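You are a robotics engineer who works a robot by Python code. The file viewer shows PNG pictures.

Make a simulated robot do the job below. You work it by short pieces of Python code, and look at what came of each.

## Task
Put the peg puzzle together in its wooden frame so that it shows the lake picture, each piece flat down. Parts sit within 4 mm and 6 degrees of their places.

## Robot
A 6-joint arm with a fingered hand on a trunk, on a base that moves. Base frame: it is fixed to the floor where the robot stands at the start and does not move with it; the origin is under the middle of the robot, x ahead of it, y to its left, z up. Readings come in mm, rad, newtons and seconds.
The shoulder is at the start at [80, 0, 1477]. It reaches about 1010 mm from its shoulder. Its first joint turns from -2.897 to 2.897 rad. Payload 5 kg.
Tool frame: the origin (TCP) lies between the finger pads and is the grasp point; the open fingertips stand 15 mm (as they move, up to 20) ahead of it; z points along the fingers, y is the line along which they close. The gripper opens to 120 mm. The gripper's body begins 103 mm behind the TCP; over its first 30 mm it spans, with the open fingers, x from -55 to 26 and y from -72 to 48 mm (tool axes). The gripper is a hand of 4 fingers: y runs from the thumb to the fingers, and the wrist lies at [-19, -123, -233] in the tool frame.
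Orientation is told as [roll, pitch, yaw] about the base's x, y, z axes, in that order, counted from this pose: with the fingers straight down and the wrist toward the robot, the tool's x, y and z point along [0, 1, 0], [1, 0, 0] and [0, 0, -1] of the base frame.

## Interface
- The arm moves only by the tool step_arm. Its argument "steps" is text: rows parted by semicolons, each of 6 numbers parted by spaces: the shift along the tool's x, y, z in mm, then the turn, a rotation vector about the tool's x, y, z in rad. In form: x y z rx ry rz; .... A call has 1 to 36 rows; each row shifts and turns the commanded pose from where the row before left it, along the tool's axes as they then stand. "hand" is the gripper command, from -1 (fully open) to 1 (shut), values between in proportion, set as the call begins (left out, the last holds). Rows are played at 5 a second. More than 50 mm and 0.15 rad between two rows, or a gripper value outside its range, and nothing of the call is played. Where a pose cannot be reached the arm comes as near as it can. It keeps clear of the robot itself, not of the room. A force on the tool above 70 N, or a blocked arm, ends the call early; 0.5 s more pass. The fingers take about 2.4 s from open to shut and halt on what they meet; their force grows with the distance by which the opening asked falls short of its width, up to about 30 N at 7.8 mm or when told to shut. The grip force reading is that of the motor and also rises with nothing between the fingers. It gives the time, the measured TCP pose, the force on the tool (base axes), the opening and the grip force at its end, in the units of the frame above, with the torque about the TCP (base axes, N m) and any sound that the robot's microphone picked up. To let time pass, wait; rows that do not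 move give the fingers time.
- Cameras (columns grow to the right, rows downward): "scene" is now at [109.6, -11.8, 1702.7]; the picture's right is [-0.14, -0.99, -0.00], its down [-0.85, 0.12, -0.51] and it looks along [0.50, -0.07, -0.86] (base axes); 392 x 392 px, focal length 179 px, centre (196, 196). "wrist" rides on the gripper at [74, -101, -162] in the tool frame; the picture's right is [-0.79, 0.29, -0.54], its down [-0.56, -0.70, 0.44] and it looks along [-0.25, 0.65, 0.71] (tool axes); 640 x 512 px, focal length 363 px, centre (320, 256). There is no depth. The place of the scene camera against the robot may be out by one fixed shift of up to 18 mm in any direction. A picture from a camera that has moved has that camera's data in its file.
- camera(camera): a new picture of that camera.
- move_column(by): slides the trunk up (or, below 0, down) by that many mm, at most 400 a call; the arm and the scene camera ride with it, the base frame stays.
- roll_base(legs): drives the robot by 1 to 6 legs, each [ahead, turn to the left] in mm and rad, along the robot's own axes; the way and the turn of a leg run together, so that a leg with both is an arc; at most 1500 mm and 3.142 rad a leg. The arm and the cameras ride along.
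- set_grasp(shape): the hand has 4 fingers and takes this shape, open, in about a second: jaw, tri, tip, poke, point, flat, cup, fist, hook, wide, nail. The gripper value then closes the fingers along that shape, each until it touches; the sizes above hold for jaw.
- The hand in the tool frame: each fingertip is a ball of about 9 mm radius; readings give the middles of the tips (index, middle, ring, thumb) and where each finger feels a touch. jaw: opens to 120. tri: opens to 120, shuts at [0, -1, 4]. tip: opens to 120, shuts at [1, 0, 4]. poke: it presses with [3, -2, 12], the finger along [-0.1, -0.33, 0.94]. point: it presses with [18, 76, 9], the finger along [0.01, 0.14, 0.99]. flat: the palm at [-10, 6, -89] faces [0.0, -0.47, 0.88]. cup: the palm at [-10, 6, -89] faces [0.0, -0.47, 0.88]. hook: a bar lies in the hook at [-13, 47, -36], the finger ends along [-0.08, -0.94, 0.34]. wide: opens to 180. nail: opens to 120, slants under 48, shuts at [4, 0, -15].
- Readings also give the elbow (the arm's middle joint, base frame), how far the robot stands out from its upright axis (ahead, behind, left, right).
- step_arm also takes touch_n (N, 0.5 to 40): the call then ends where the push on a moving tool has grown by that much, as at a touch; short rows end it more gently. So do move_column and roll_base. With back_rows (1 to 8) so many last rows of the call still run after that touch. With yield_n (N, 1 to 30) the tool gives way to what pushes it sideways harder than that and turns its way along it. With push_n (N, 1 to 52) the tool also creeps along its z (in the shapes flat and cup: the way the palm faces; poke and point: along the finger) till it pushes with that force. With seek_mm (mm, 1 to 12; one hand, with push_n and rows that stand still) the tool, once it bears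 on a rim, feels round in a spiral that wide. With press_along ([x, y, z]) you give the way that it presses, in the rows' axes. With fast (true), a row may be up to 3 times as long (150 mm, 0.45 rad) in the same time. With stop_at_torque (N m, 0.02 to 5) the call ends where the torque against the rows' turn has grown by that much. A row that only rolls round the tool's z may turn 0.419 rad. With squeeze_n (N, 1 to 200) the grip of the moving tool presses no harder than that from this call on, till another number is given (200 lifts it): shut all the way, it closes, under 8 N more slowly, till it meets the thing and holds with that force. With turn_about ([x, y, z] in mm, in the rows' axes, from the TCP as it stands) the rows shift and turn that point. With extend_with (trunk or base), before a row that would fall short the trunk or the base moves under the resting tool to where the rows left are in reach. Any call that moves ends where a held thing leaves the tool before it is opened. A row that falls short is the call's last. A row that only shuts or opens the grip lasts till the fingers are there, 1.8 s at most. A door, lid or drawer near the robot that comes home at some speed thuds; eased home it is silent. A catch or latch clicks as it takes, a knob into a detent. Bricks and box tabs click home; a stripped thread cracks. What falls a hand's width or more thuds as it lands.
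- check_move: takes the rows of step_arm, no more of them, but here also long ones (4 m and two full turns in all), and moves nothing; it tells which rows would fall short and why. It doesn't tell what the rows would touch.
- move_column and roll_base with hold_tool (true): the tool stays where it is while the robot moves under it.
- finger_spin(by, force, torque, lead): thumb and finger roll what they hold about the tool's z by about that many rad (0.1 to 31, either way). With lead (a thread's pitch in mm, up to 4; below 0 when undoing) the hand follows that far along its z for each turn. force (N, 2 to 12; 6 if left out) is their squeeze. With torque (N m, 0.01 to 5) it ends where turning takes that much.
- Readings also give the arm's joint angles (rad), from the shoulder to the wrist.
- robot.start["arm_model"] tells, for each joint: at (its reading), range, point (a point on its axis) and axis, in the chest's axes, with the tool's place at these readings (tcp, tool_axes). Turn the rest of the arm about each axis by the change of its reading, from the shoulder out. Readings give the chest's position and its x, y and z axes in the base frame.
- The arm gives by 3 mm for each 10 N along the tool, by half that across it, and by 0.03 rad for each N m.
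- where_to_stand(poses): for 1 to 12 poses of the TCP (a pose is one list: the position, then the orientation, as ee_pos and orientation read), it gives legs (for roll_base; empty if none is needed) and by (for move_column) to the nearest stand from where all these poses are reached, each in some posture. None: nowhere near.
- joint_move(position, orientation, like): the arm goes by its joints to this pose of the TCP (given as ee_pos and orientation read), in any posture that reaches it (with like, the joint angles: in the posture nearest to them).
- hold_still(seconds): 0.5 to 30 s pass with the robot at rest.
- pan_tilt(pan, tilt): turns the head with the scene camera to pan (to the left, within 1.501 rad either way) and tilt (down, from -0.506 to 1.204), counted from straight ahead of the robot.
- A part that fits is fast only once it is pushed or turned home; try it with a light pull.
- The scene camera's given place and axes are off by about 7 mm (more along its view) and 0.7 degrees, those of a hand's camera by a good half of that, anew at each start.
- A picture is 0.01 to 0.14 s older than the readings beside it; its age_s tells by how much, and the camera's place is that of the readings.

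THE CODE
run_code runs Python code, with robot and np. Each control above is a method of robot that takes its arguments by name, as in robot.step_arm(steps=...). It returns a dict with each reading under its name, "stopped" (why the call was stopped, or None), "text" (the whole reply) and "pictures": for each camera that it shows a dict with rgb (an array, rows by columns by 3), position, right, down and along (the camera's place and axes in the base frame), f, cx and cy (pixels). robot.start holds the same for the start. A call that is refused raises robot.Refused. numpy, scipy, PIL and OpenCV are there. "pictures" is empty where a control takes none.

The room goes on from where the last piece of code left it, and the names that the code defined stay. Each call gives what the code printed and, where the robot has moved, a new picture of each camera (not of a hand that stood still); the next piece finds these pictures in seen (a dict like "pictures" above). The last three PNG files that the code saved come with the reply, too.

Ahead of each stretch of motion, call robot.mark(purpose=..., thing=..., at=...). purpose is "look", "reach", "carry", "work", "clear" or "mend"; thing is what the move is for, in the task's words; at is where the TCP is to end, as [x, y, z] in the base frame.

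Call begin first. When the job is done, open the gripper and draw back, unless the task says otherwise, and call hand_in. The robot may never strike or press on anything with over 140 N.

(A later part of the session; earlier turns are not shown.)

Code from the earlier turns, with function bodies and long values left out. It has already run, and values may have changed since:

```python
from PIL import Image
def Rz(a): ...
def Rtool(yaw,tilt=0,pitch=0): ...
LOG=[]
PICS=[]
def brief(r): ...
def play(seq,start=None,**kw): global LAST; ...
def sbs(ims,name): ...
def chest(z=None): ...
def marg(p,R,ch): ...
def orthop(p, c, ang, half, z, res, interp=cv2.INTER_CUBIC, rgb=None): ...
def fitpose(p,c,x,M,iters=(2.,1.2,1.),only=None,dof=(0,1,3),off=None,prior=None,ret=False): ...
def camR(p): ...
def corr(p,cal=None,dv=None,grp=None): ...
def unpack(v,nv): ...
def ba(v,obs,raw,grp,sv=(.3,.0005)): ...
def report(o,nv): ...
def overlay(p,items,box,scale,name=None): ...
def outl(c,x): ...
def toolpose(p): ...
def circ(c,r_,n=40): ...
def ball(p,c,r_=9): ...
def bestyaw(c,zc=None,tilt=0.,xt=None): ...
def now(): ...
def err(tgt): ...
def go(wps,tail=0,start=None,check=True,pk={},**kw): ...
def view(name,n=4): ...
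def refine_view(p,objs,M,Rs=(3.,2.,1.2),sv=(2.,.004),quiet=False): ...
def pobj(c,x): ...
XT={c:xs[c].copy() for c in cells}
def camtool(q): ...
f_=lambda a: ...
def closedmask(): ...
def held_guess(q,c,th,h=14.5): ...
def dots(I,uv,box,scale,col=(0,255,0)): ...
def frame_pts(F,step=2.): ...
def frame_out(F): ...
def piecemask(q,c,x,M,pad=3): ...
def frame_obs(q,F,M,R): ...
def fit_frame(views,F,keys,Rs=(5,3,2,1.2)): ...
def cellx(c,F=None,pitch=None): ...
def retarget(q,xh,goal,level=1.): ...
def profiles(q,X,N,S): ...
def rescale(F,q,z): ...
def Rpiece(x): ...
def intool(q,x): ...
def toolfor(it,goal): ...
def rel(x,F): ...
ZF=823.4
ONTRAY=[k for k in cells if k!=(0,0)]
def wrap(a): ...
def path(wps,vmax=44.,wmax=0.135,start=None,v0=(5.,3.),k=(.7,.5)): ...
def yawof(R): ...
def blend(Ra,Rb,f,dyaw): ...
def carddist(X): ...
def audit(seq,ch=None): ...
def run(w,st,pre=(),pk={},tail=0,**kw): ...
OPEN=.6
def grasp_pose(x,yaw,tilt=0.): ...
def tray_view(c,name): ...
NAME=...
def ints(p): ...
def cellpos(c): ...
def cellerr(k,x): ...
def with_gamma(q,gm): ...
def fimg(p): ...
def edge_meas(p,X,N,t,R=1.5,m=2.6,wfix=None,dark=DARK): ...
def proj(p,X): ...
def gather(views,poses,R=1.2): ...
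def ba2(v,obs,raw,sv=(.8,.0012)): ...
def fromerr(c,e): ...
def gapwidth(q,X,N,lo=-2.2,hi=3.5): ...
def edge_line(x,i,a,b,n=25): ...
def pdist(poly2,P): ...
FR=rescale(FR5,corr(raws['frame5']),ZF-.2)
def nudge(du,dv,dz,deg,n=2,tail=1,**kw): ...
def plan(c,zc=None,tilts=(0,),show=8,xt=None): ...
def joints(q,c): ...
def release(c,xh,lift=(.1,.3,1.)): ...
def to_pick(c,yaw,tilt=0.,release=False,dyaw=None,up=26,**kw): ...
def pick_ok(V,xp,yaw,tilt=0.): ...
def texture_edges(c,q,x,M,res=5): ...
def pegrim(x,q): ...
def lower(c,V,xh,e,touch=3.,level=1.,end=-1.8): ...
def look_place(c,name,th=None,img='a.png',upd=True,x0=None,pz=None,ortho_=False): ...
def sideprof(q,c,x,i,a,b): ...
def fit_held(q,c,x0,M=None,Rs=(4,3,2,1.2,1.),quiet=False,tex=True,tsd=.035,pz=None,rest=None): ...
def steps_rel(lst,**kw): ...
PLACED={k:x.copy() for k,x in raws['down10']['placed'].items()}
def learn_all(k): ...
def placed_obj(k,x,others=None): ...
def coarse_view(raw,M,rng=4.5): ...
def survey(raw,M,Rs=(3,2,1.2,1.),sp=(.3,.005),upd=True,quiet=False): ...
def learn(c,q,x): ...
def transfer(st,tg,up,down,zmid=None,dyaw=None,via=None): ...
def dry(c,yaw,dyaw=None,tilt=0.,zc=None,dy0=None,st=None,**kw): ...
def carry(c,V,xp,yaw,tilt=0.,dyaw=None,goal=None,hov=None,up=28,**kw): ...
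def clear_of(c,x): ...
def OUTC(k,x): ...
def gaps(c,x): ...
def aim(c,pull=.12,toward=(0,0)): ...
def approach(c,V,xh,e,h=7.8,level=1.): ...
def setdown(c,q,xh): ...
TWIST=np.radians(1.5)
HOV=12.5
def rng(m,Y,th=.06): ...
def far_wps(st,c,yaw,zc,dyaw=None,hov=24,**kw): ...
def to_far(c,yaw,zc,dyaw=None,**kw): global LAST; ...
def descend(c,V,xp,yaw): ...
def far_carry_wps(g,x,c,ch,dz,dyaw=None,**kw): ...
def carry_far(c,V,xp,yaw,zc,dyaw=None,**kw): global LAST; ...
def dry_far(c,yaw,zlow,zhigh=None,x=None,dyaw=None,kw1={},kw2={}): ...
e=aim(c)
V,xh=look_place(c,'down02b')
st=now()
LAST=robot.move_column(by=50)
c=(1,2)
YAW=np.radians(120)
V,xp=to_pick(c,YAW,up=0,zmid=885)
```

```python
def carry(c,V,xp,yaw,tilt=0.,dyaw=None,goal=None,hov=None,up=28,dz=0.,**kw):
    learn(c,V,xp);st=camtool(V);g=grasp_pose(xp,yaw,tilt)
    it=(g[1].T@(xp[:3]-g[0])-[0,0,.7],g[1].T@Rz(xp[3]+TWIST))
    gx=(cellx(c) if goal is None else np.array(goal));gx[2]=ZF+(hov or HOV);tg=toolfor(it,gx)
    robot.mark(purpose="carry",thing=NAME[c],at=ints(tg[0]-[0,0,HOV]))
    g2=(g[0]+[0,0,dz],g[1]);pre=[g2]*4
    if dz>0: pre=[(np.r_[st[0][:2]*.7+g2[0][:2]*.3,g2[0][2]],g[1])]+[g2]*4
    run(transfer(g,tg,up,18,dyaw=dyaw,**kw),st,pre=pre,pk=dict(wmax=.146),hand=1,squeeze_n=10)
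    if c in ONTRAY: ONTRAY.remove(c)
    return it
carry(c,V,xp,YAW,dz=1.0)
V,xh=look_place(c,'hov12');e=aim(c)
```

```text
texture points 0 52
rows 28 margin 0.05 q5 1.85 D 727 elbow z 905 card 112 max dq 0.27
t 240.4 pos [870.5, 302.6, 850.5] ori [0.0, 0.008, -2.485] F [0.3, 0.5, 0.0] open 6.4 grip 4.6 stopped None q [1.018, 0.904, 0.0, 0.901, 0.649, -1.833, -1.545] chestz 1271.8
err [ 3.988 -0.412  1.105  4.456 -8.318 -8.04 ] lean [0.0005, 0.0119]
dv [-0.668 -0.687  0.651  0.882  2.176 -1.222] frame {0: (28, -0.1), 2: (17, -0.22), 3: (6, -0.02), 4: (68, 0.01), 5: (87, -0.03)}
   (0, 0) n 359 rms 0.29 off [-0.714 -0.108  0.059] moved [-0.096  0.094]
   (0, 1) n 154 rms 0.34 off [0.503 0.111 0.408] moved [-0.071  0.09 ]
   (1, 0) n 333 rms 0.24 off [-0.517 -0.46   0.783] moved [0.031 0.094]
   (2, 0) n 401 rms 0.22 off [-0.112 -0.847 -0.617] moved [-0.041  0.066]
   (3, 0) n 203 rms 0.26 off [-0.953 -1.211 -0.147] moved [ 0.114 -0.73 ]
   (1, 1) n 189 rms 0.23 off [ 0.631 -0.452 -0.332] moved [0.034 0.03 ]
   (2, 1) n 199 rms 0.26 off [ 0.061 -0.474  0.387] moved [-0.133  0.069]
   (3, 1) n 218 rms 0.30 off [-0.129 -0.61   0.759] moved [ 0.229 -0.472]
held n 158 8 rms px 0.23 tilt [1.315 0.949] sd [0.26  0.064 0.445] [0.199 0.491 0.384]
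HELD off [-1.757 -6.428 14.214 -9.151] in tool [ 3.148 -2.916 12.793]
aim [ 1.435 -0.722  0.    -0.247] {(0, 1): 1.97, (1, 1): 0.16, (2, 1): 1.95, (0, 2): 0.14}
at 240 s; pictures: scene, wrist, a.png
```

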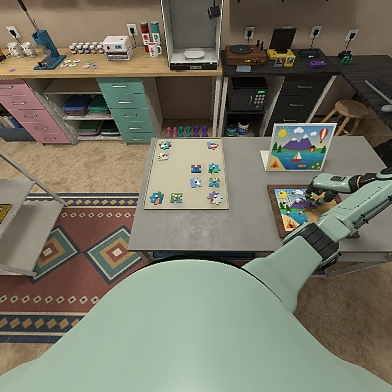

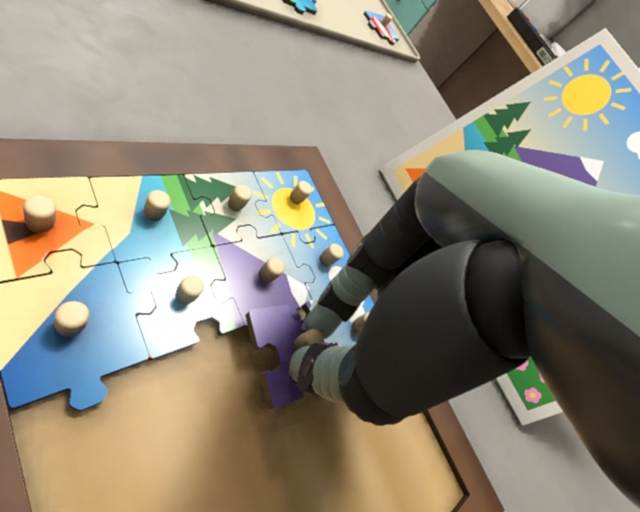

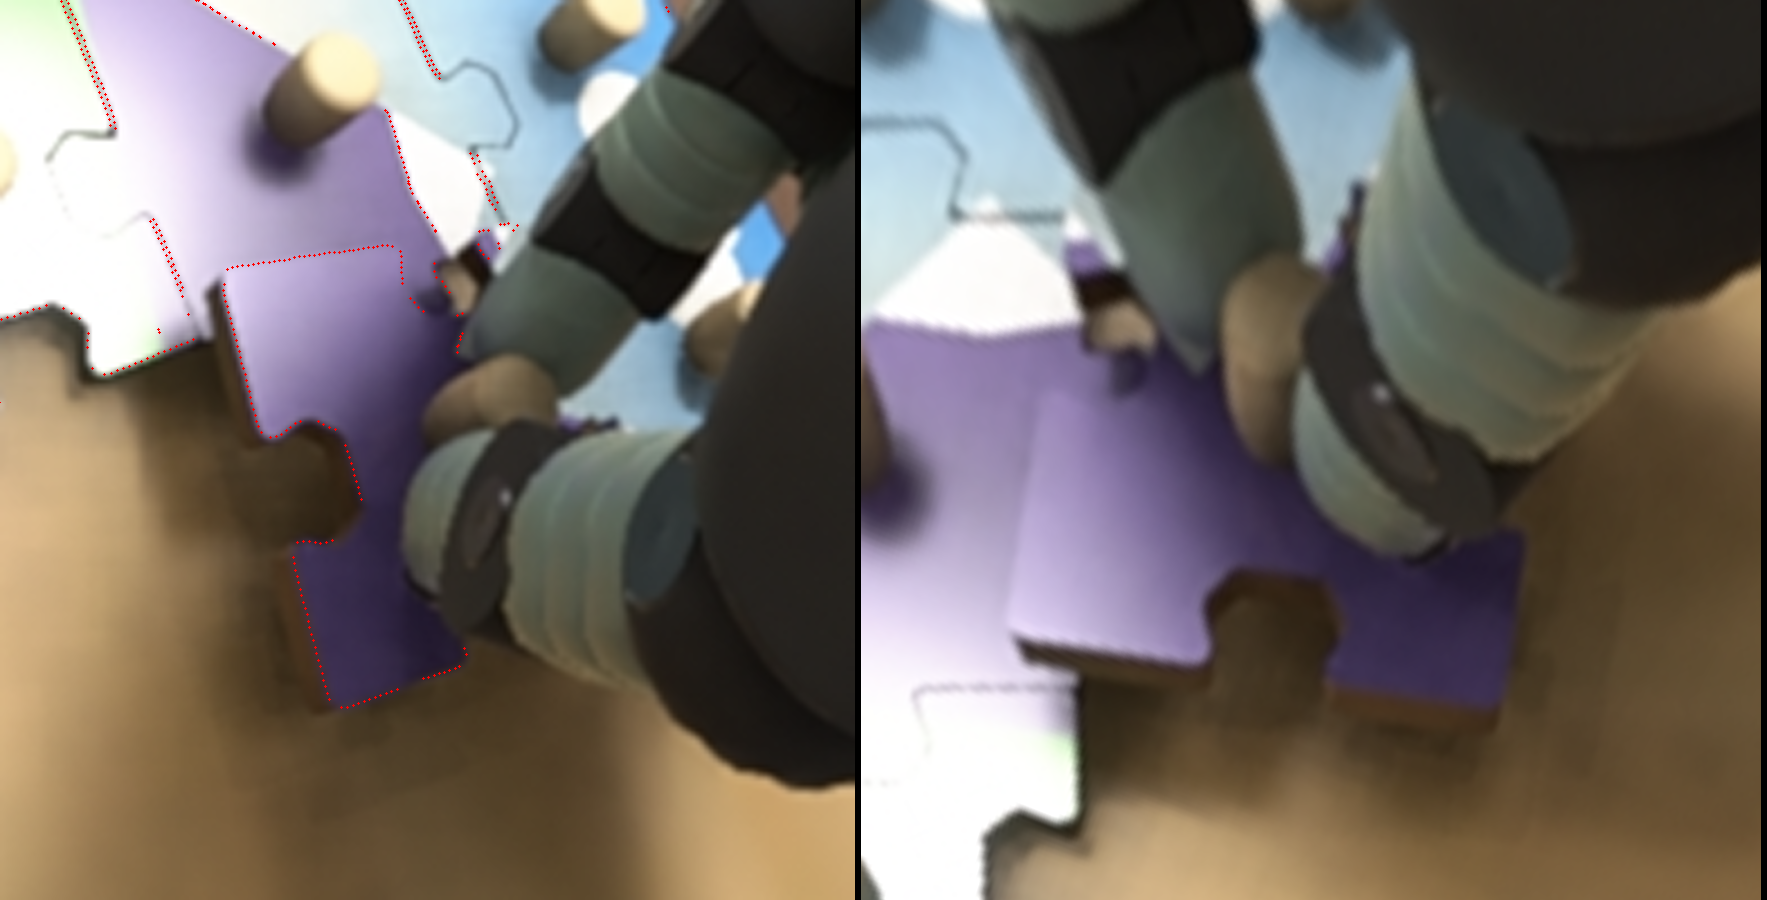

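```python
print(LAST['fingertips'],LAST['touch'])
e=np.array([1.0,-0.45,0,0.]);print(gaps(c,fromerr(c,e)))
seq=[retarget(V,xh,fromerr(c,[e[0],e[1],h,e[3]]),1) for h in (7.8,-1.8)];audit(seq)
for L in LOG[-22:]: print(L['time'],L['opening'],L['grip_force'],L['fingertips'][0],L['fingertips'][3])
```

```text
[[2.6, 8.7, 5.2], [-11.7, -4.1, -67.0], [-33.2, -6.1, -74.8], [1.5, -17.3, 3.8]] [[3.0, 3.2, 4.7], None, None, [2.4, -10.0, 4.2]]
{'wall': np.float64(53.1999523839065), (0, 1): np.float64(1.4985301112095346), (1, 1): np.float64(0.10887522491500903), (2, 1): np.float64(1.655862684228123), (0, 2): np.float64(-0.29373974450432444)}
rows 2 margin 0.03 q5 1.81 D 739 elbow z 1095 card 123 max dq 0.04
164.6 9.5 10.4 [2.9, 12.0, 4.2] [1.4, -12.1, 2.8]
165.6 9.5 9.8 [2.9, 12.0, 4.2] [1.4, -12.1, 2.8]
167.4 9.6 10.5 [2.9, 12.0, 4.2] [1.4, -12.1, 2.8]
174.1 26.1 0.1 [0.7, 21.1, 4.9] [-0.6, -21.9, 3.3]
177.4 26.1 0.0 [0.7, 21.1, 4.9] [-0.6, -21.9, 3.3]
179.0 10.3 10.1 [2.5, 11.1, 4.2] [0.1, -14.0, 2.5]
186.1 8.3 10.3 [2.0, 11.8, 5.2] [-0.1, -12.7, 3.2]
187.8 8.4 10.0 [2.0, 11.8, 5.2] [-0.1, -12.7, 3.2]
190.0 9.5 9.9 [1.7, 10.8, 5.0] [-0.1, -12.7, 3.2]
191.6 9.5 9.8 [1.6, 10.0, 4.2] [-0.1, -13.8, 2.9]
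198.4 24.9 0.2 [0.9, 20.9, 5.0] [-0.2, -21.9, 3.7]
201.4 24.9 0.1 [0.9, 20.9, 5.0] [-0.2, -21.9, 3.7]
202.3 6.0 3.7 [2.2, 14.0, 5.1] [-0.2, -14.1, 3.6]
209.6 25.5 0.1 [1.7, 20.9, 4.3] [-0.1, -22.1, 2.9]
211.3 10.9 9.9 [2.0, 13.0, 5.1] [-0.3, -12.8, 2.5]
218.2 11.0 10.4 [2.5, 13.7, 4.1] [2.6, -11.9, 2.8]
221.0 8.9 10.2 [2.1, 12.7, 4.7] [0.9, -11.9, 2.8]
222.8 9.2 10.2 [1.8, 12.3, 3.5] [0.9, -11.9, 2.8]
223.5 9.2 10.3 [1.8, 12.3, 3.5] [0.9, -11.9, 2.8]
226.3 25.3 0.0 [1.2, 21.5, 4.9] [1.1, -21.9, 2.6]
233.2 23.7 0.1 [1.2, 21.5, 4.9] [-1.0, -22.4, 3.9]
240.4 6.4 4.6 [2.6, 8.7, 5.2] [1.5, -17.3, 3.8]
at 240 s; pictures: none, as the robot has not moved
```

```python
def approach(c,V,xh,e,h=7.8,level=1.,**kw):
    ee=np.array(e,float);ee[2]=h;st=camtool(V);play(path([retarget(V,xh,fromerr(c,ee),level)],start=st,v0=(3.,1.2),k=(.8,.8)),start=st,**kw)
approach(c,V,xh,e,h=9,hand=1,squeeze_n=10); V,xh=look_place(c,'low12'); aim(c)
```

```text
t 242.3 pos [864.1, 304.1, 846.1] ori [0.031, 0.0, -2.318] F [0.7, -0.2, 0.6] open 8.8 grip 4.4 stopped None q [1.0, 1.061, 0.0, 0.56, 0.62, -1.798, -1.761] chestz 1271.9
dv [-0.712 -0.157 -0.403  0.792  1.465 -0.883] frame {0: (27, -0.07), 4: (56, 0.07), 5: (95, -0.06)}
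   (0, 0) n 338 rms 0.24 off [-0.744 -0.03  -0.103] moved [-0.079 -0.027]
   (0, 1) n 141 rms 0.35 off [0.548 0.166 0.413] moved [-0.054  0.046]
   (1, 0) n 327 rms 0.26 off [-0.531 -0.469  0.832] moved [ 0.007 -0.015]
   (2, 0) n 404 rms 0.21 off [-0.131 -0.842 -0.654] moved [-0.006 -0.019]
   (3, 0) n 244 rms 0.21 off [-0.995 -1.318 -0.015] moved [ 0.105 -0.046]
   (1, 1) n 179 rms 0.18 off [ 0.569 -0.457 -0.387] moved [ 0.003 -0.062]
   (2, 1) n 207 rms 0.29 off [ 0.146 -0.492  0.213] moved [0.021 0.085]
   (3, 1) n 211 rms 0.25 off [-0.09  -0.74   0.753] moved [0.131 0.034]
held n 153 9 rms px 0.27 tilt [1.049 0.22 ] sd [0.247 0.112 0.444] [0.187 0.434 0.387]
HELD off [1.    0.514 9.225 4.226] in tool [ 2.611 -3.018 12.311]
aim [ 1.44  -0.749  0.    -0.233] {(0, 1): 2.0, (1, 1): 0.14, (2, 1): 1.81, (0, 2): 0.13}
at 242 s; pictures: scene, wrist, a.png
```

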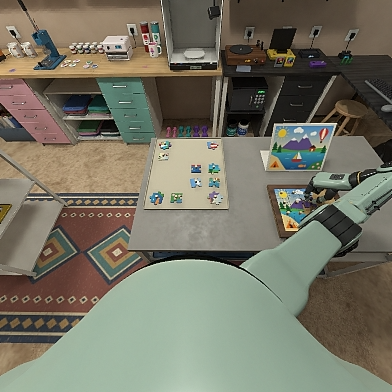

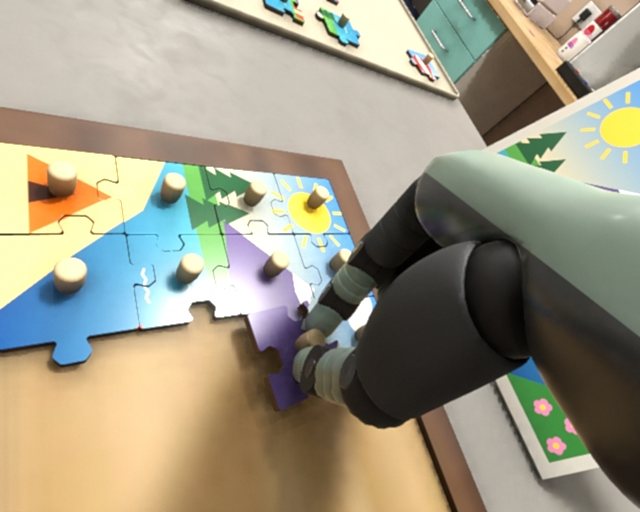

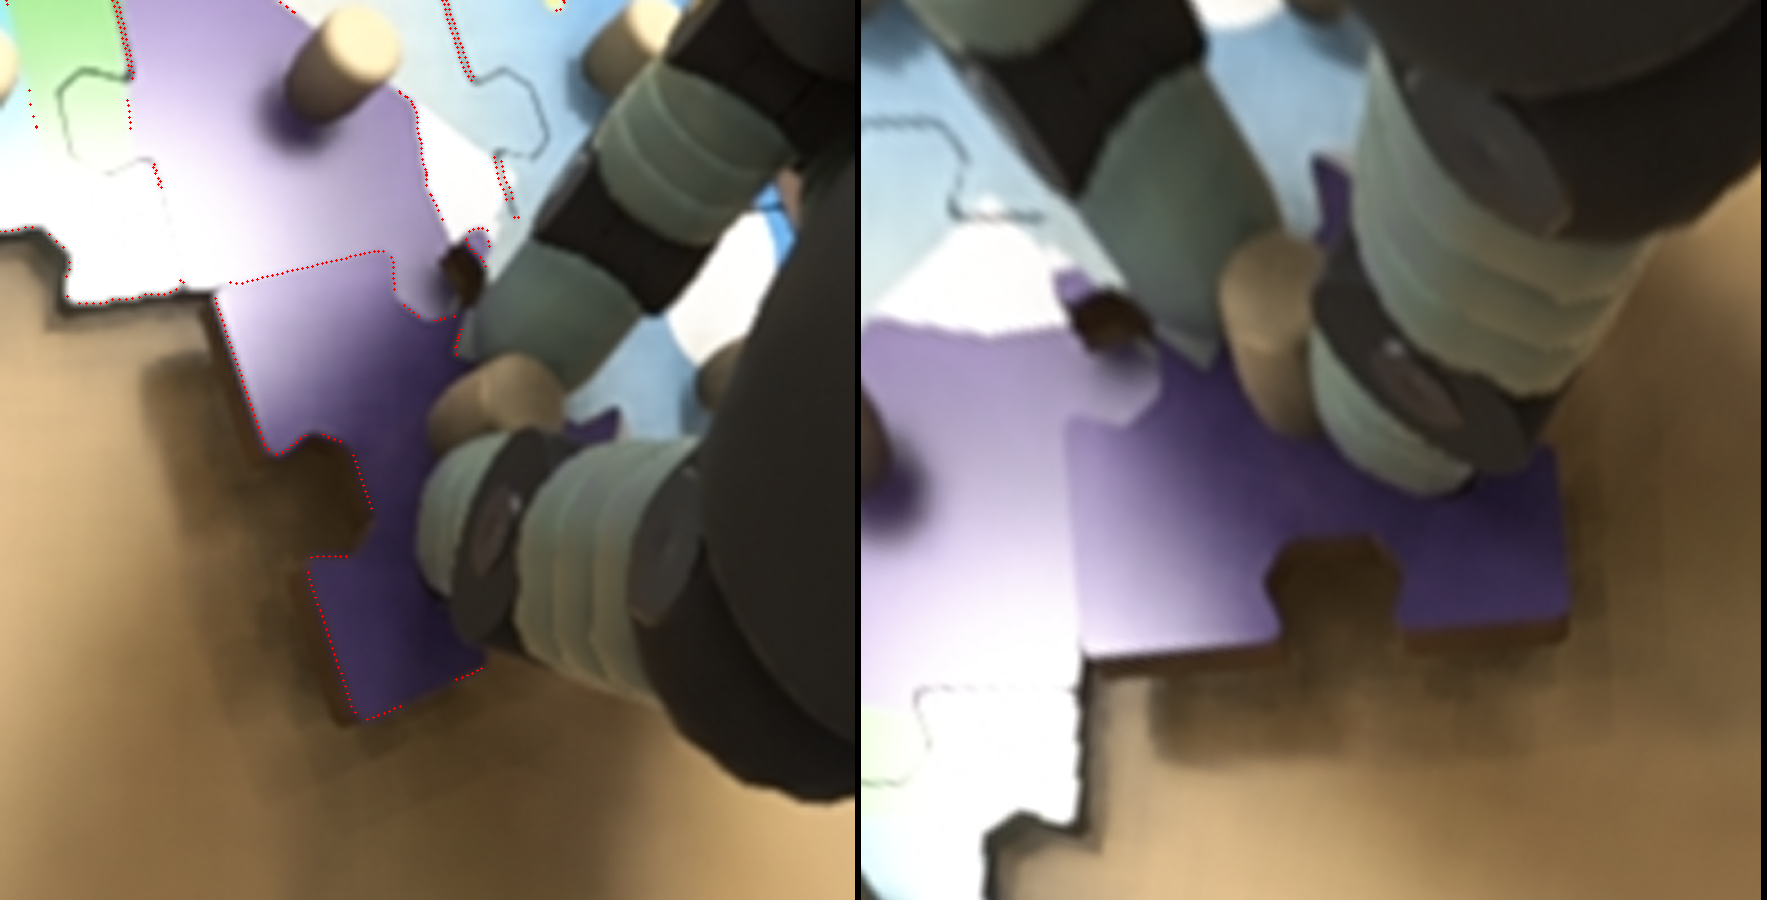

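```python
e=np.array([0.95,-0.45,0,0.]);approach(c,V,xh,e,h=7.6); V,xh=look_place(c,'low12b')
```

```text
t 243.4 pos [863.9, 305.1, 845.2] ori [0.044, -0.01, -2.391] F [0.7, 0.7, -0.2] open 8.6 grip 4.9 stopped None q [1.009, 1.026, 0.0, 0.623, 0.639, -1.796, -1.679] chestz 1271.8
dv [-0.136 -1.308 -0.551  0.157  0.306 -2.057] frame {0: (29, -0.09), 4: (61, 0.12), 5: (90, -0.01)}
   (0, 0) n 342 rms 0.30 off [-0.758 -0.062 -0.063] moved [ 0.032 -0.015]
   (0, 1) n 144 rms 0.33 off [0.533 0.221 0.522] moved [-0.055 -0.012]
   (1, 0) n 331 rms 0.24 off [-0.536 -0.461  0.838] moved [-0.008 -0.004]
   (2, 0) n 376 rms 0.23 off [-0.137 -0.867 -0.68 ] moved [ 0.025 -0.008]
   (3, 0) n 211 rms 0.24 off [-1.006 -1.382 -0.002] moved [ 0.064 -0.014]
   (1, 1) n 176 rms 0.19 off [ 0.6   -0.457 -0.391] moved [0.001 0.03 ]
   (2, 1) n 193 rms 0.31 off [ 0.174 -0.523  0.204] moved [0.033 0.027]
   (3, 1) n 198 rms 0.25 off [-0.069 -0.818  0.779] moved [0.078 0.018]
held n 143 9 rms px 0.27 tilt [-0.233  0.266] sd [0.301 0.128 0.521] [0.183 0.448 0.398]
HELD off [ 0.222 -0.335  8.183 -0.364] in tool [ 2.68  -2.857 12.497]
at 243 s; pictures: scene, wrist, a.png
```

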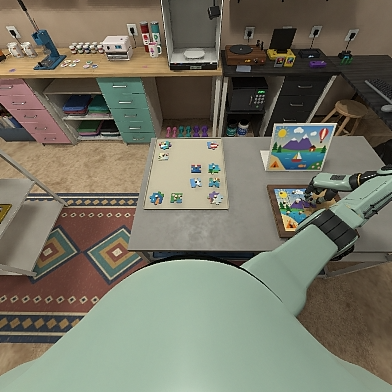

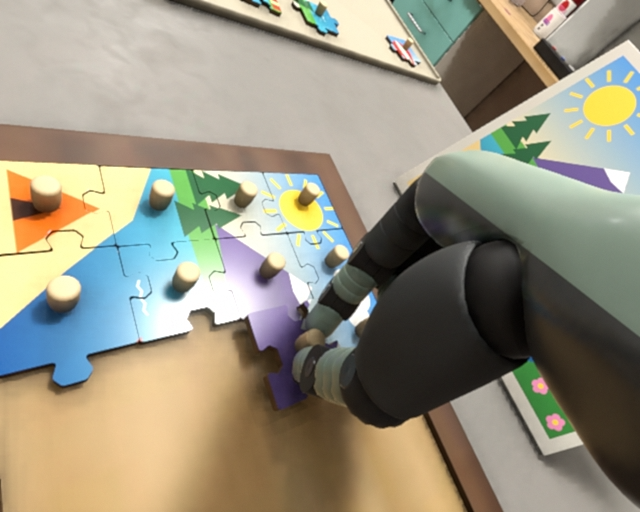

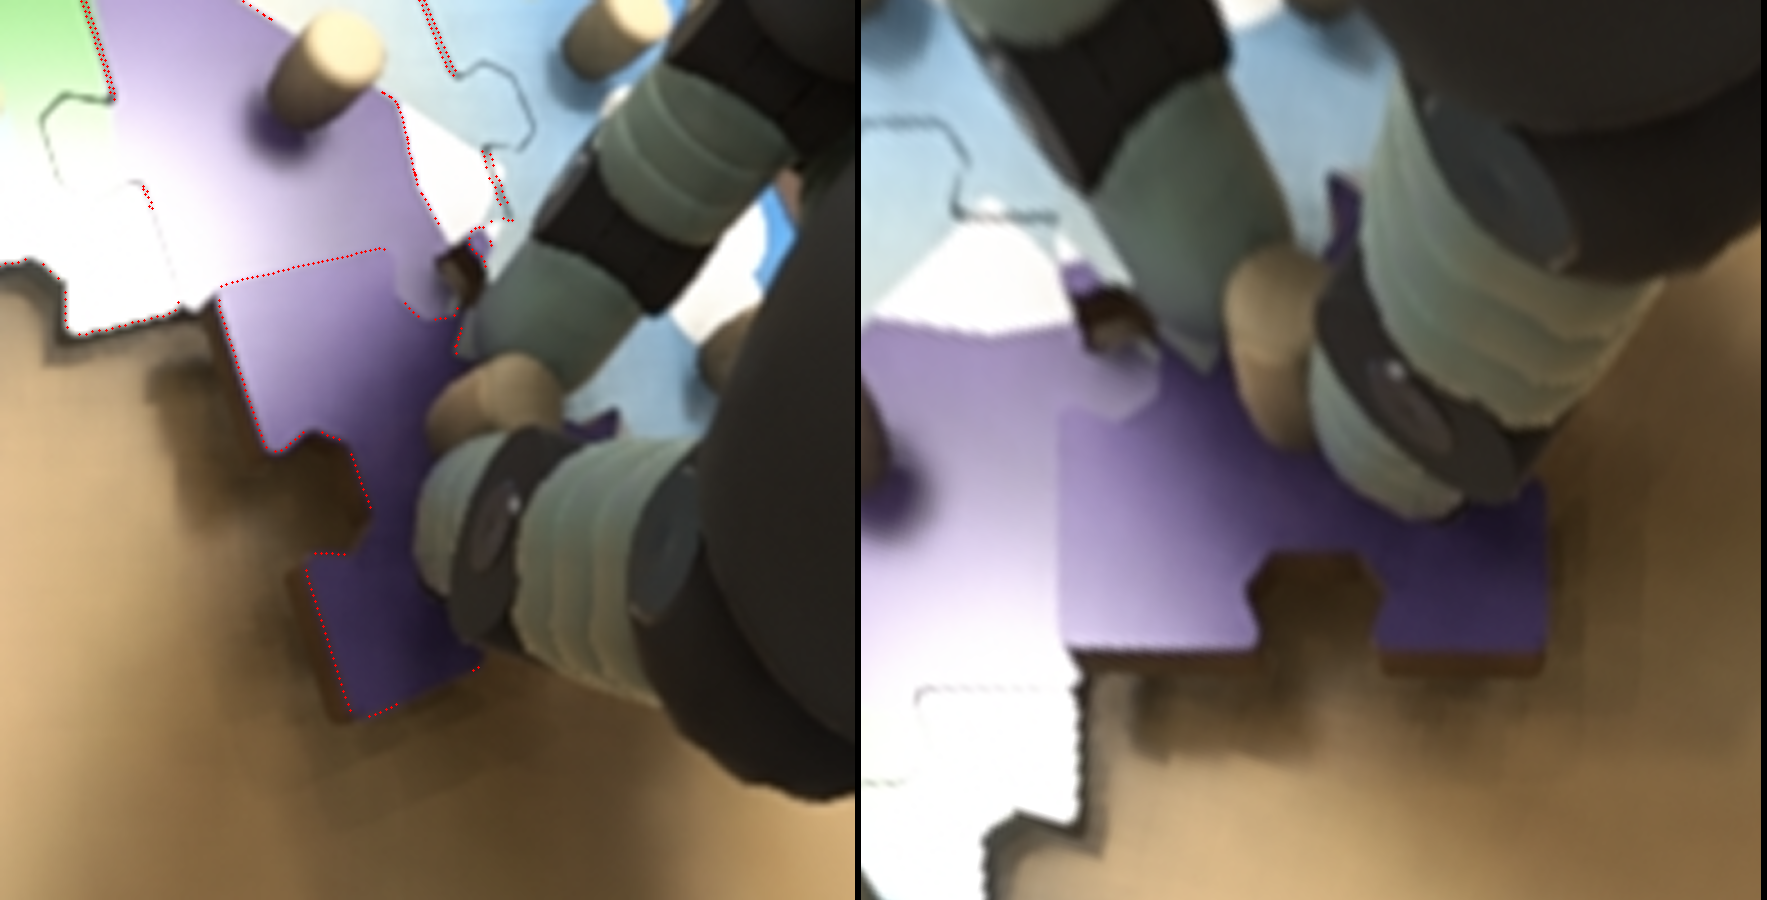

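```python
e=np.array([0.65,-0.45,0,-0.1]);lower(c,V,xh,e,level=0); V,xh=look_place(c,'down12')
```

```text
t 245.5 pos [864.9, 304.9, 835.0] ori [0.047, -0.008, -2.388] F [-0.1, -1.0, 1.9] open 8.5 grip 5.3 stopped None q [1.009, 1.038, 0.0, 0.571, 0.634, -1.766, -1.705] chestz 1271.9
of 8 rows
dv [-0.252 -1.218  0.386 -1.158  0.299 -0.897] frame {0: (30, -0.18), 4: (62, 0.18), 5: (90, -0.02)}
   (0, 0) n 338 rms 0.26 off [-0.792 -0.042 -0.007] moved [-0.021 -0.033]
   (0, 1) n 144 rms 0.35 off [0.524 0.22  0.543] moved [ 0.001 -0.009]
   (1, 0) n 333 rms 0.25 off [-0.543 -0.514  0.805] moved [ 0.053 -0.009]
   (2, 0) n 362 rms 0.23 off [-0.123 -0.906 -0.659] moved [0.039 0.013]
   (3, 0) n 203 rms 0.22 off [-1.007 -1.417  0.027] moved [ 0.035 -0.003]
   (1, 1) n 186 rms 0.20 off [ 0.628 -0.575 -0.483] moved [0.119 0.024]
   (2, 1) n 191 rms 0.33 off [ 0.202 -0.554  0.246] moved [0.031 0.026]
   (3, 1) n 194 rms 0.24 off [-0.047 -0.849  0.775] moved [0.032 0.021]
held n 108 8 rms px 0.32 tilt [-0.903  1.894] sd [0.436 0.131 0.71 ] [0.264 0.58  0.847]
HELD off [ 0.484 -1.182  0.317  0.817] in tool [ 3.029 -2.913 11.488]
at 246 s; pictures: scene, wrist, a.png
```

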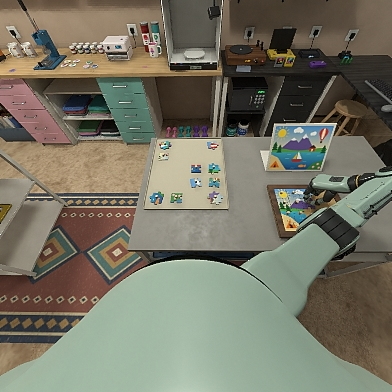

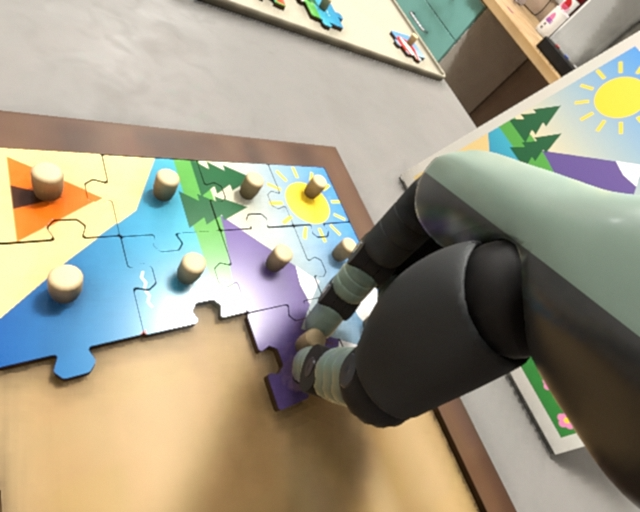

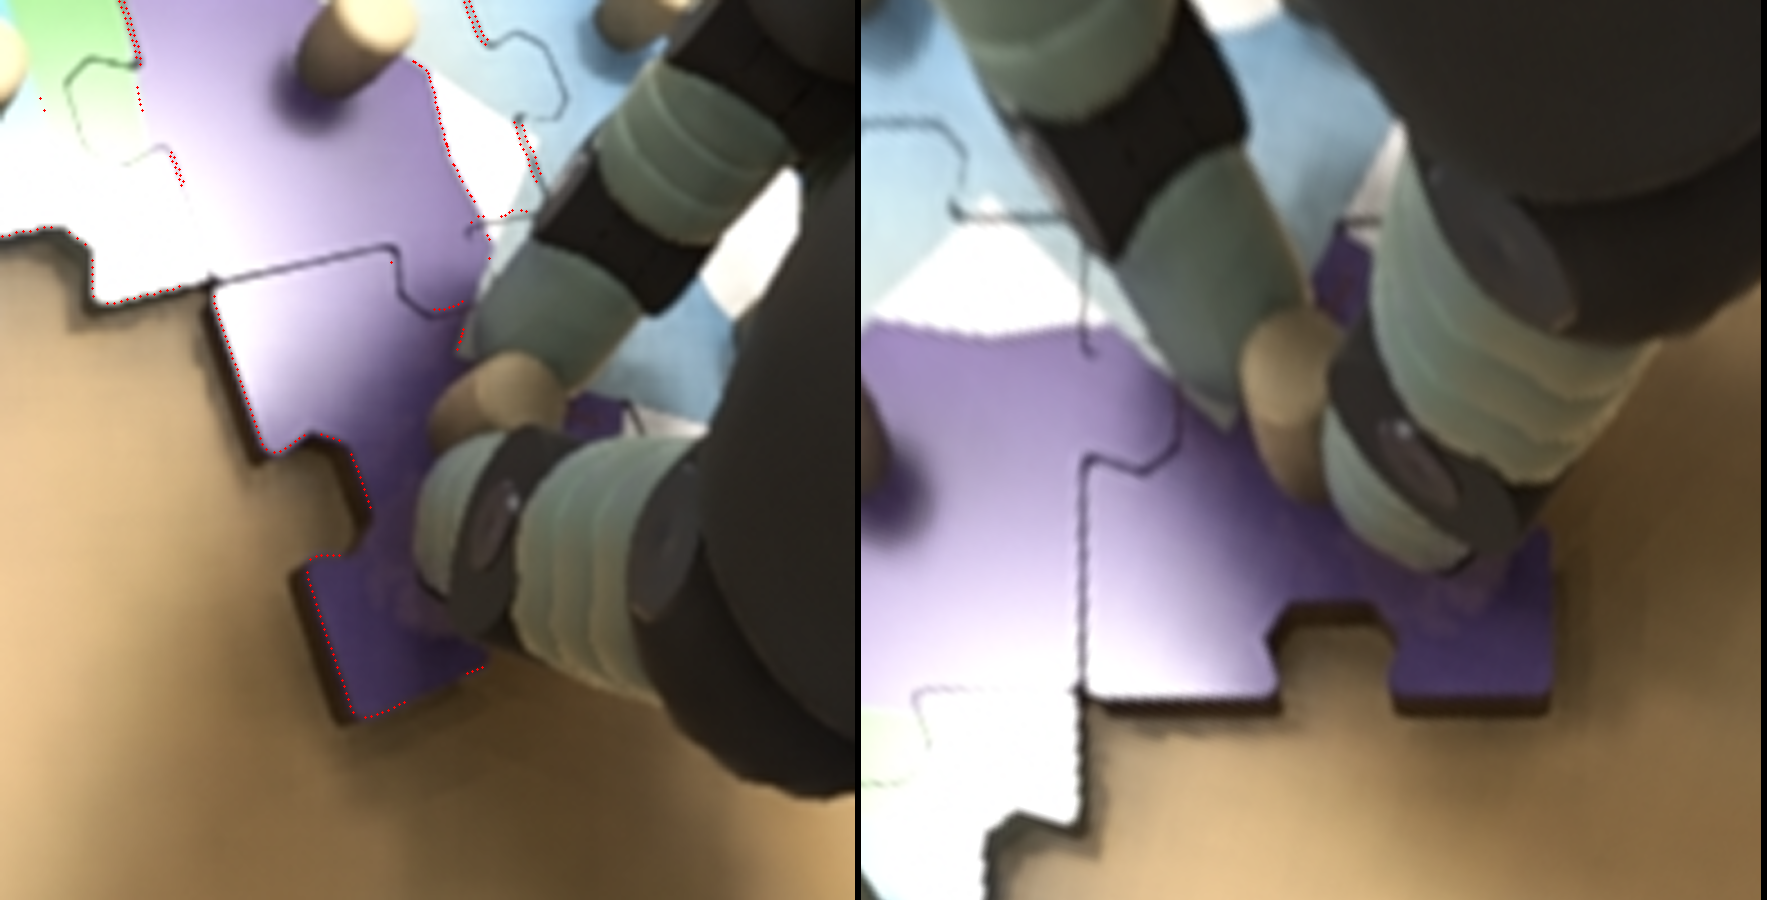

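```python
setdown(c,V,xh)
c=(2,2)
def spot(r,k): 
    a=cellx((2,2));return a[:2]+(cellx((3,2))-a)[:2]*(r-2)+(cellx((2,3))-a)[:2]*(k-2)
SP=spot(2.35,3.05);print(SP,{k:round(np.linalg.norm(OUTC(k,PLACED[k])-SP,axis=1).min(),1) for k in PLACED if k[1]>=1})
def far_carry_wps(g,x,c,ch,dz,dyaw=None,goal=None,**kw):
    it=(g[1].T@(x[:3]-g[0])-[0,0,.7],g[1].T@Rz(x[3]+TWIST));gx=cellx(c) if goal is None else np.array(goal,float);gx[2]=ZF+HOV;tg=toolfor(it,gx)
    s=(g[0]+ch[1][:,2]*dz,g[1]);kw.setdefault('zmid',tg[0][2]+18+20)
    return transfer(s,tg,0,18,dyaw=dyaw,**kw),s,tg
YAW=np.radians(188)
GOAL=np.r_[SP,ZF,XT[c][3]+np.radians(12)]
for zl in (1100,1120,1140): dry_far(c,YAW,zl,1304,kw2=dict(goal=GOAL))
Y=np.radians(np.arange(40,230,10.));print(marg(np.r_[SP,838],Rtool(Y,0),chest(1304)),marg(np.r_[SP,858],Rtool(Y,0),chest(1304)))
```

```text
set (1, 2) [ 0.484 -1.182  0.317  0.817]
[941.359 355.217] {(0, 1): np.float64(125.7), (1, 1): np.float64(91.5), (2, 1): np.float64(80.9), (3, 1): np.float64(77.0), (0, 2): np.float64(100.6), (1, 2): np.float64(51.8)}
rows 25 margin 0.04 q5 1.94 D 738 elbow z 942 card 89 max dq 0.23
at pick rows 2 margin 0.04 q5 1.22 D 739 elbow z 1012 card 424 max dq 0.04
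rows 27 margin 0.06 q5 1.83 D 734 elbow z 943 card 114 max dq 0.20
place yaw -161.5
rows 25 margin 0.04 q5 1.94 D 739 elbow z 941 card 89 max dq 0.23
at pick rows 2 margin 0.03 q5 1.19 D 740 elbow z 1025 card 424 max dq 0.04
rows 27 margin 0.06 q5 1.83 D 735 elbow z 943 card 114 max dq 0.21
place yaw -161.5
rows 25 margin 0.03 q5 1.94 D 740 elbow z 941 card 89 max dq 0.23
at pick rows 2 margin 0.02 q5 1.15 D 742 elbow z 1040 card 424 max dq 0.05
rows 26 margin 0.05 q5 1.83 D 736 elbow z 943 card 115 max dq 0.21
place yaw -161.5
[0.189 0.255 0.324 0.394 0.461 0.519 0.56  0.54  0.543 0.57  0.591 0.557 0.513 0.461 0.406 0.328 0.226 0.125 0.03 ] [0.15  0.215 0.284 0.352 0.416 0.473 0.518 0.549 0.563 0.561 0.542 0.511 0.468 0.418 0.365 0.311 0.257 0.156 0.06 ]
at 246 s; pictures: none, as the robot has not moved
```

```python
V,xp=to_far(c,YAW,1120)
print(camtool(V)[0]-grasp_pose(xp,YAW)[0])
assert np.abs(camtool(V)[0]-grasp_pose(xp,YAW)[0]-[0,0,24]).max()<7
def descend(c,V,xp,yaw,dz=.8):
    st=camtool(V);g=grasp_pose(xp,yaw);g=(g[0]+[0,0,dz],g[1]);mid=(np.r_[g[0][:2],g[0][2]+.55*(st[0][2]-g[0][2])],g[1])
    run([mid,g],st,hand=OPEN);return tray_view(c,'pick%d%d'%c)
V,xp=descend(c,V,xp,YAW);print(pick_ok(V,xp,YAW))
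```

```text
rows 29 margin 0.04 q5 1.94 D 739 elbow z 941 card 89 max dq 0.23
t 253.4 pos [444.7, -355.3, 1000.1] ori [-0.006, -0.003, -2.998] F [0.2, -0.3, 0.0] open 22.6 grip 0.0 stopped None q [-0.195, 1.274, 0.0, 0.531, -0.03, -1.157, 0.019] chestz 1271.8
err [-2.699 -0.576 -5.186  4.562  5.566  2.302] lean [0.0004, 0.0115]
t 256.1 pos [445.2, -355.1, 847.8] ori [-0.006, -0.003, -2.999] F [0.3, 0.3, 0.2] open 22.6 grip 0.1 stopped None q [-0.192, 1.265, 0.0, 0.539, -0.026, -1.157, 0.016] chestz 1123.8
lean [0.0008, 0.0116]
view fit n 147 rms px 0.22 dv [ 0.631  0.157  0.015  6.224 -3.881 -0.512]
piece vs map [-0.018 -0.029] peg in tool [ 2.595 -3.407 34.038]
[-2.288  1.34  19.764]
rows 4 margin 0.02 q5 1.15 D 742 elbow z 1032 card 424 max dq 0.01
t 257.3 pos [447.0, -357.1, 828.7] ori [-0.001, 0.006, -3.006] F [0.5, -0.2, 0.1] open 22.6 grip 0.1 stopped None q [-0.195, 1.248, 0.0, 0.522, -0.033, -1.133, 0.03] chestz 1123.8
err [-0.104  1.9   -0.699  4.232 -3.328 -6.82 ] lean [0.0005, 0.0115]
view fit n 121 rms px 0.25 dv [-1.09  -0.078 -0.676  6.805 -3.156 -0.626]
piece vs map [-0.029 -0.036] peg in tool [ 0.574 -1.201 14.383]
grasp correction [ 0.06   0.336 -0.082]
True
at 257 s; pictures: scene, wrist
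```

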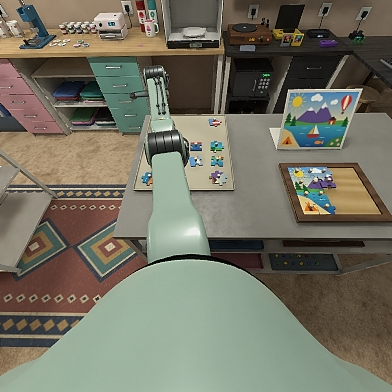

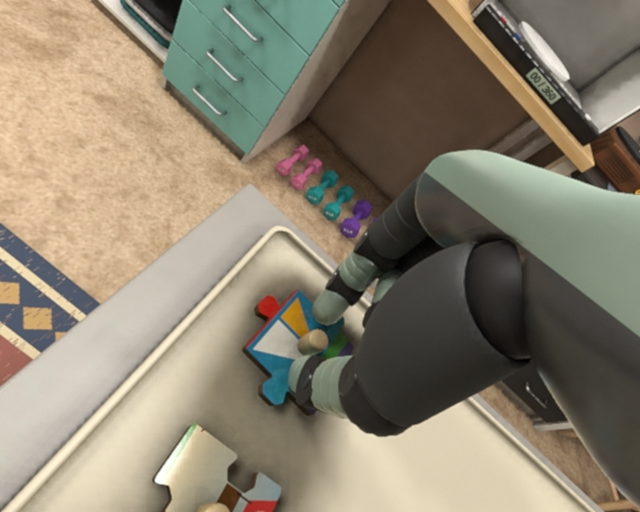

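```python
GOAL=np.r_[SP,ZF,xp[3]+np.radians(12)]
carry_far(c,V,xp,YAW,1304,goal=GOAL)
V,xh=look_place(c,'hov22',th=GOAL[3]);print(xh[:2]-SP,xh[2]-ZF,np.degrees(xh[3:]))
```

```text
texture points 105 53
t 259.0 pos [447.5, -357.1, 833.8] ori [-0.001, 0.006, -3.006] F [0.0, -0.3, 0.0] open 6.8 grip 10.2 stopped None q [-0.195, 1.25, 0.0, 0.534, -0.033, -1.145, 0.028] chestz 1123.8
Traceback (most recent call last):
  File "code117", line 2, in <module>
    carry_far(c,V,xp,YAW,1304,goal=GOAL)
    ~~~~~~~~~^^^^^^^^^^^^^^^^^^^^^^^^^^^
  File "code87", line 26, in carry_far
    assert 7<LAST['opening']<14,LAST['opening']
           ^^^^^^^^^^^^^^^^^^^^
AssertionError: 6.8
at 259 s; pictures: scene, wrist
```

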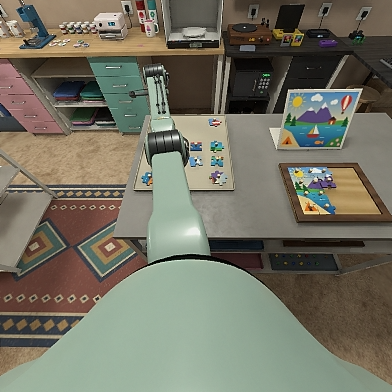

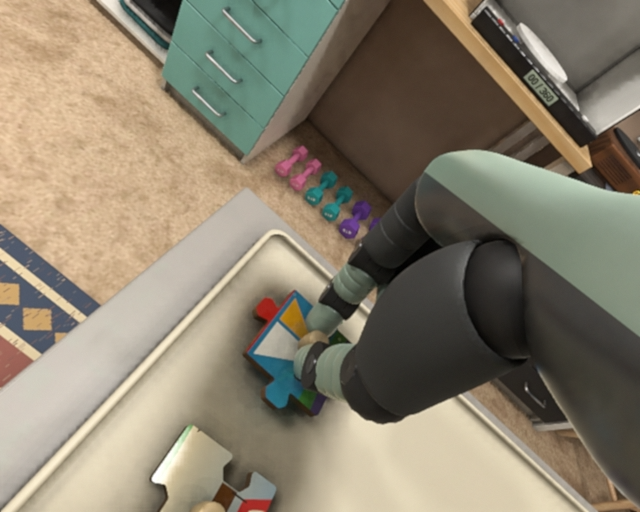

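```python
print(LAST['fingertips'],LAST['touch'])
def carry_far(c,V,xp,yaw,zc,dyaw=None,resume=False,**kw):
    global LAST
    st=camtool(V);g=grasp_pose(xp,yaw);ch=chest();dz=zc-ch[0][2]
    w,s,tg=far_carry_wps(g,xp,c,ch,dz,dyaw,**kw)
    if not resume:
        learn(c,V,xp);robot.mark(purpose="carry",thing=NAME[c],at=ints(tg[0]-[0,0,HOV]))
        play([g]*4+[(g[0]+[0,0,h],g[1]) for h in(2,6)],start=st,hand=1,squeeze_n=10)
    assert 4<LAST['opening']<14 and LAST['grip_force']>3,LAST['opening']
    LAST=robot.move_column(by=float(dz));brief(LAST)
    if c in ONTRAY: ONTRAY.remove(c)
    run(w,now(),pk=dict(wmax=.146))
carry_far(c,V,xp,YAW,1304,goal=GOAL,resume=True)
V,xh=look_place(c,'hov22',th=GOAL[3]);print(xh[:2]-SP,xh[2]-ZF,np.degrees(xh[3:]))
```

```text
[[1.9, 9.5, 4.8], [-12.9, -5.0, -64.0], [-33.9, -8.1, -72.7], [-0.2, -15.1, 2.4]] [[2.1, 4.2, 4.5], None, None, [0.8, -7.3, 4.2]]
t 261.7 pos [446.5, -357.4, 1013.8] ori [-0.001, 0.006, -3.006] F [0.0, -1.0, 0.8] open 6.7 grip 9.8 stopped None q [-0.197, 1.25, 0.0, 0.534, -0.035, -1.145, 0.031] chestz 1303.0
rows 27 margin 0.06 q5 1.83 D 735 elbow z 942 card 114 max dq 0.21
t 268.0 pos [940.0, 355.9, 852.7] ori [0.0, 0.002, -2.822] F [-0.2, -0.1, 0.0] open 6.5 grip 10.0 stopped None q [1.162, 0.81, 0.0, 1.0, 0.646, -1.719, -1.389] chestz 1304.1
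err [ 1.858  0.515  1.623  2.357 -2.72  -3.691] lean [0.0005, 0.0119]
dv [ 0.867  0.355 -0.927  2.46  -0.794 -0.068] frame {2: (64, -0.38), 3: (28, 0.01), 4: (77, -0.48), 5: (85, -0.29), 6: (59, 0.04), 7: (30, 0.07)}
   (0, 0) n 263 rms 0.29 off [-0.697 -0.115  0.121] moved [0.077 0.092]
   (0, 1) n 94 rms 0.24 off [-0.631  0.678  0.42 ] moved [-0.502 -1.136]
   (1, 0) n 244 rms 0.25 off [-0.559 -0.71   0.598] moved [ 0.195 -0.023]
   (2, 0) n 332 rms 0.22 off [-0.051 -1.008 -0.297] moved [0.104 0.068]
   (3, 0) n 244 rms 0.26 off [-0.804 -1.336  0.221] moved [-0.074  0.206]
   (1, 1) n 128 rms 0.23 off [-0.711 -0.193 -0.203] moved [-0.431 -1.323]
   (2, 1) n 234 rms 0.26 off [-0.009 -0.461  0.66 ] moved [-0.101 -0.207]
   (3, 1) n 255 rms 0.21 off [ 0.339 -0.81   0.896] moved [-0.025  0.387]
   (0, 2) n 209 rms 0.33 off [-1.171  0.63  -0.009] moved [-0.595 -2.456]
   (1, 2) n 49 rms 0.43 off [ 2.306 -1.31   0.98 ] moved [0.197 1.815]
held n 123 105 rms px 0.18 tilt [ 1.241 -3.055] sd [0.243 0.053 0.394] [0.137 0.349 0.209]
HELD off [ 56.229 -20.87   15.19  -85.726] in tool [ 0.494 -1.992 13.569]
[2.729 1.527] 15.190452158134121 [ 2.125  1.241 -3.055]
at 268 s; pictures: scene, wrist, a.png
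```

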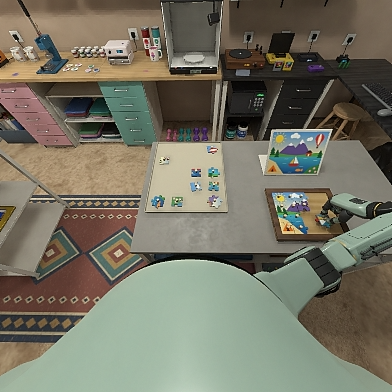

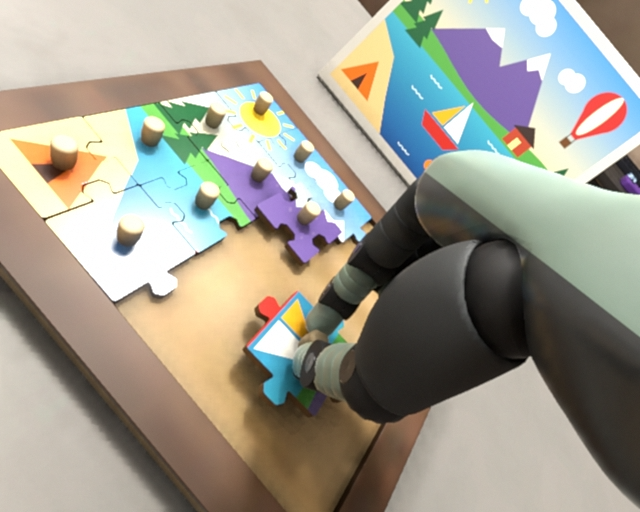

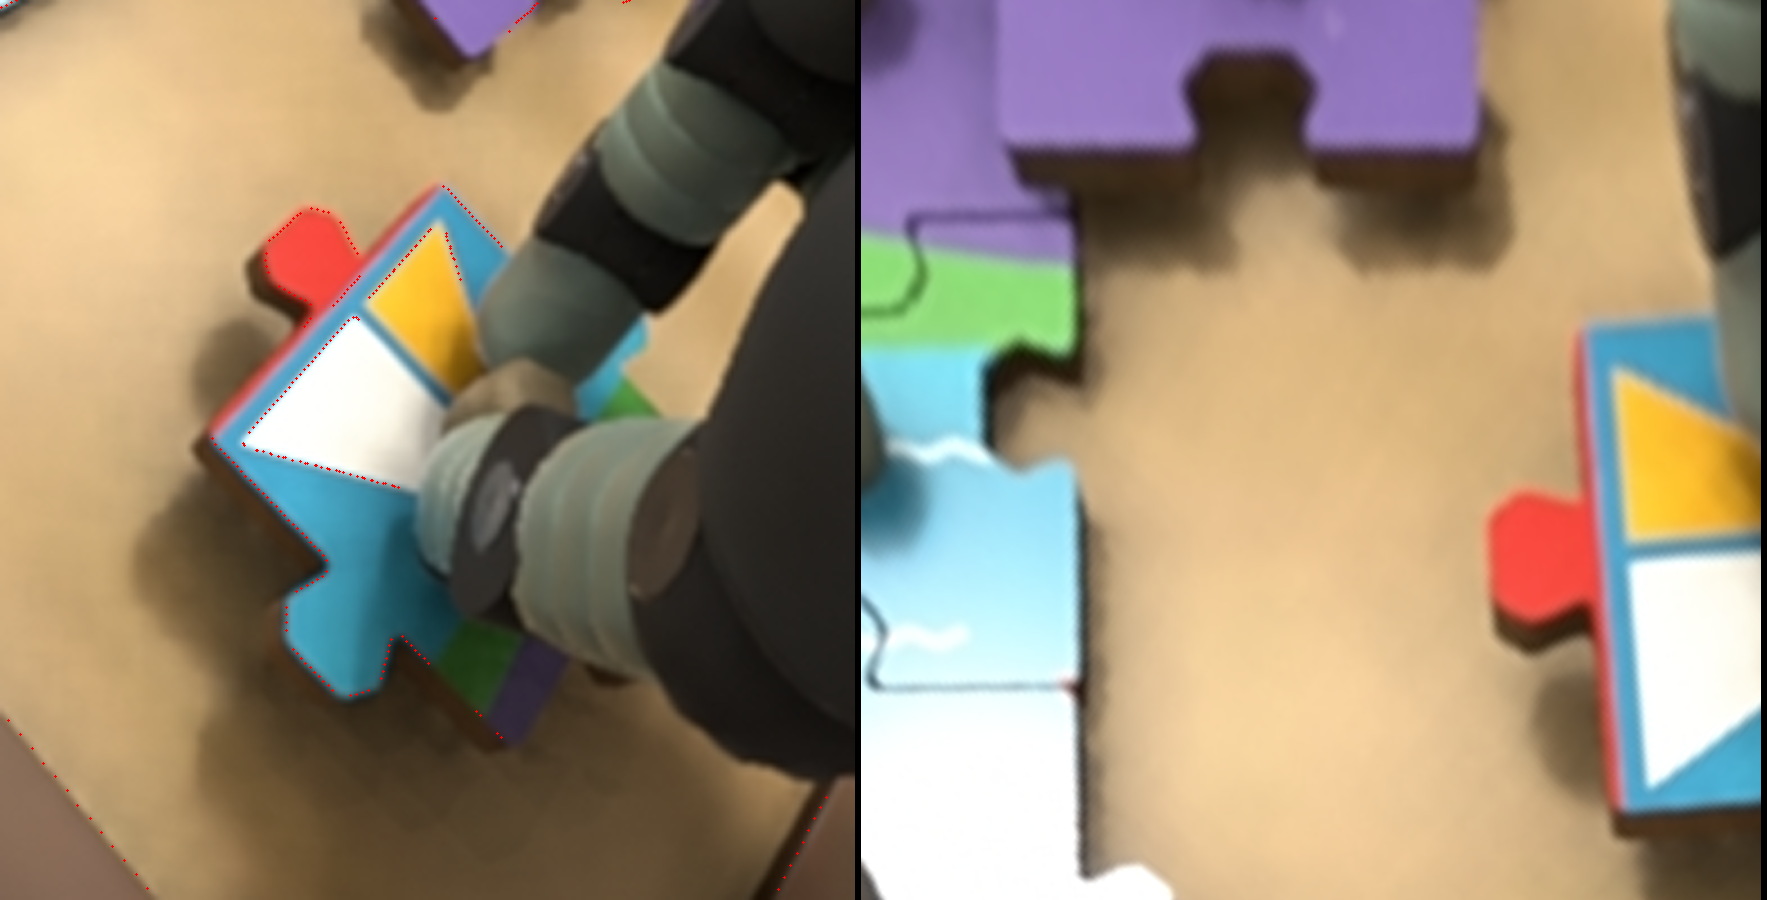

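```python
q22=V;xh22=xh.copy();raw=PICS[-1]
box=(225,150,385,280)
A=np.array(Image.fromarray(V['rgb']).crop(box).resize((1120,910),Image.BICUBIC))
Image.fromarray(A).save('a.png')
sbs([orthop(V,cellx((1,2)),FR['th'],60,ZF,7),orthop(V,cellx((1,2)),FR['th'],60,ZF+6,7)],'b.png')
```

```text
at 268 s; pictures: a.png, b.png
```

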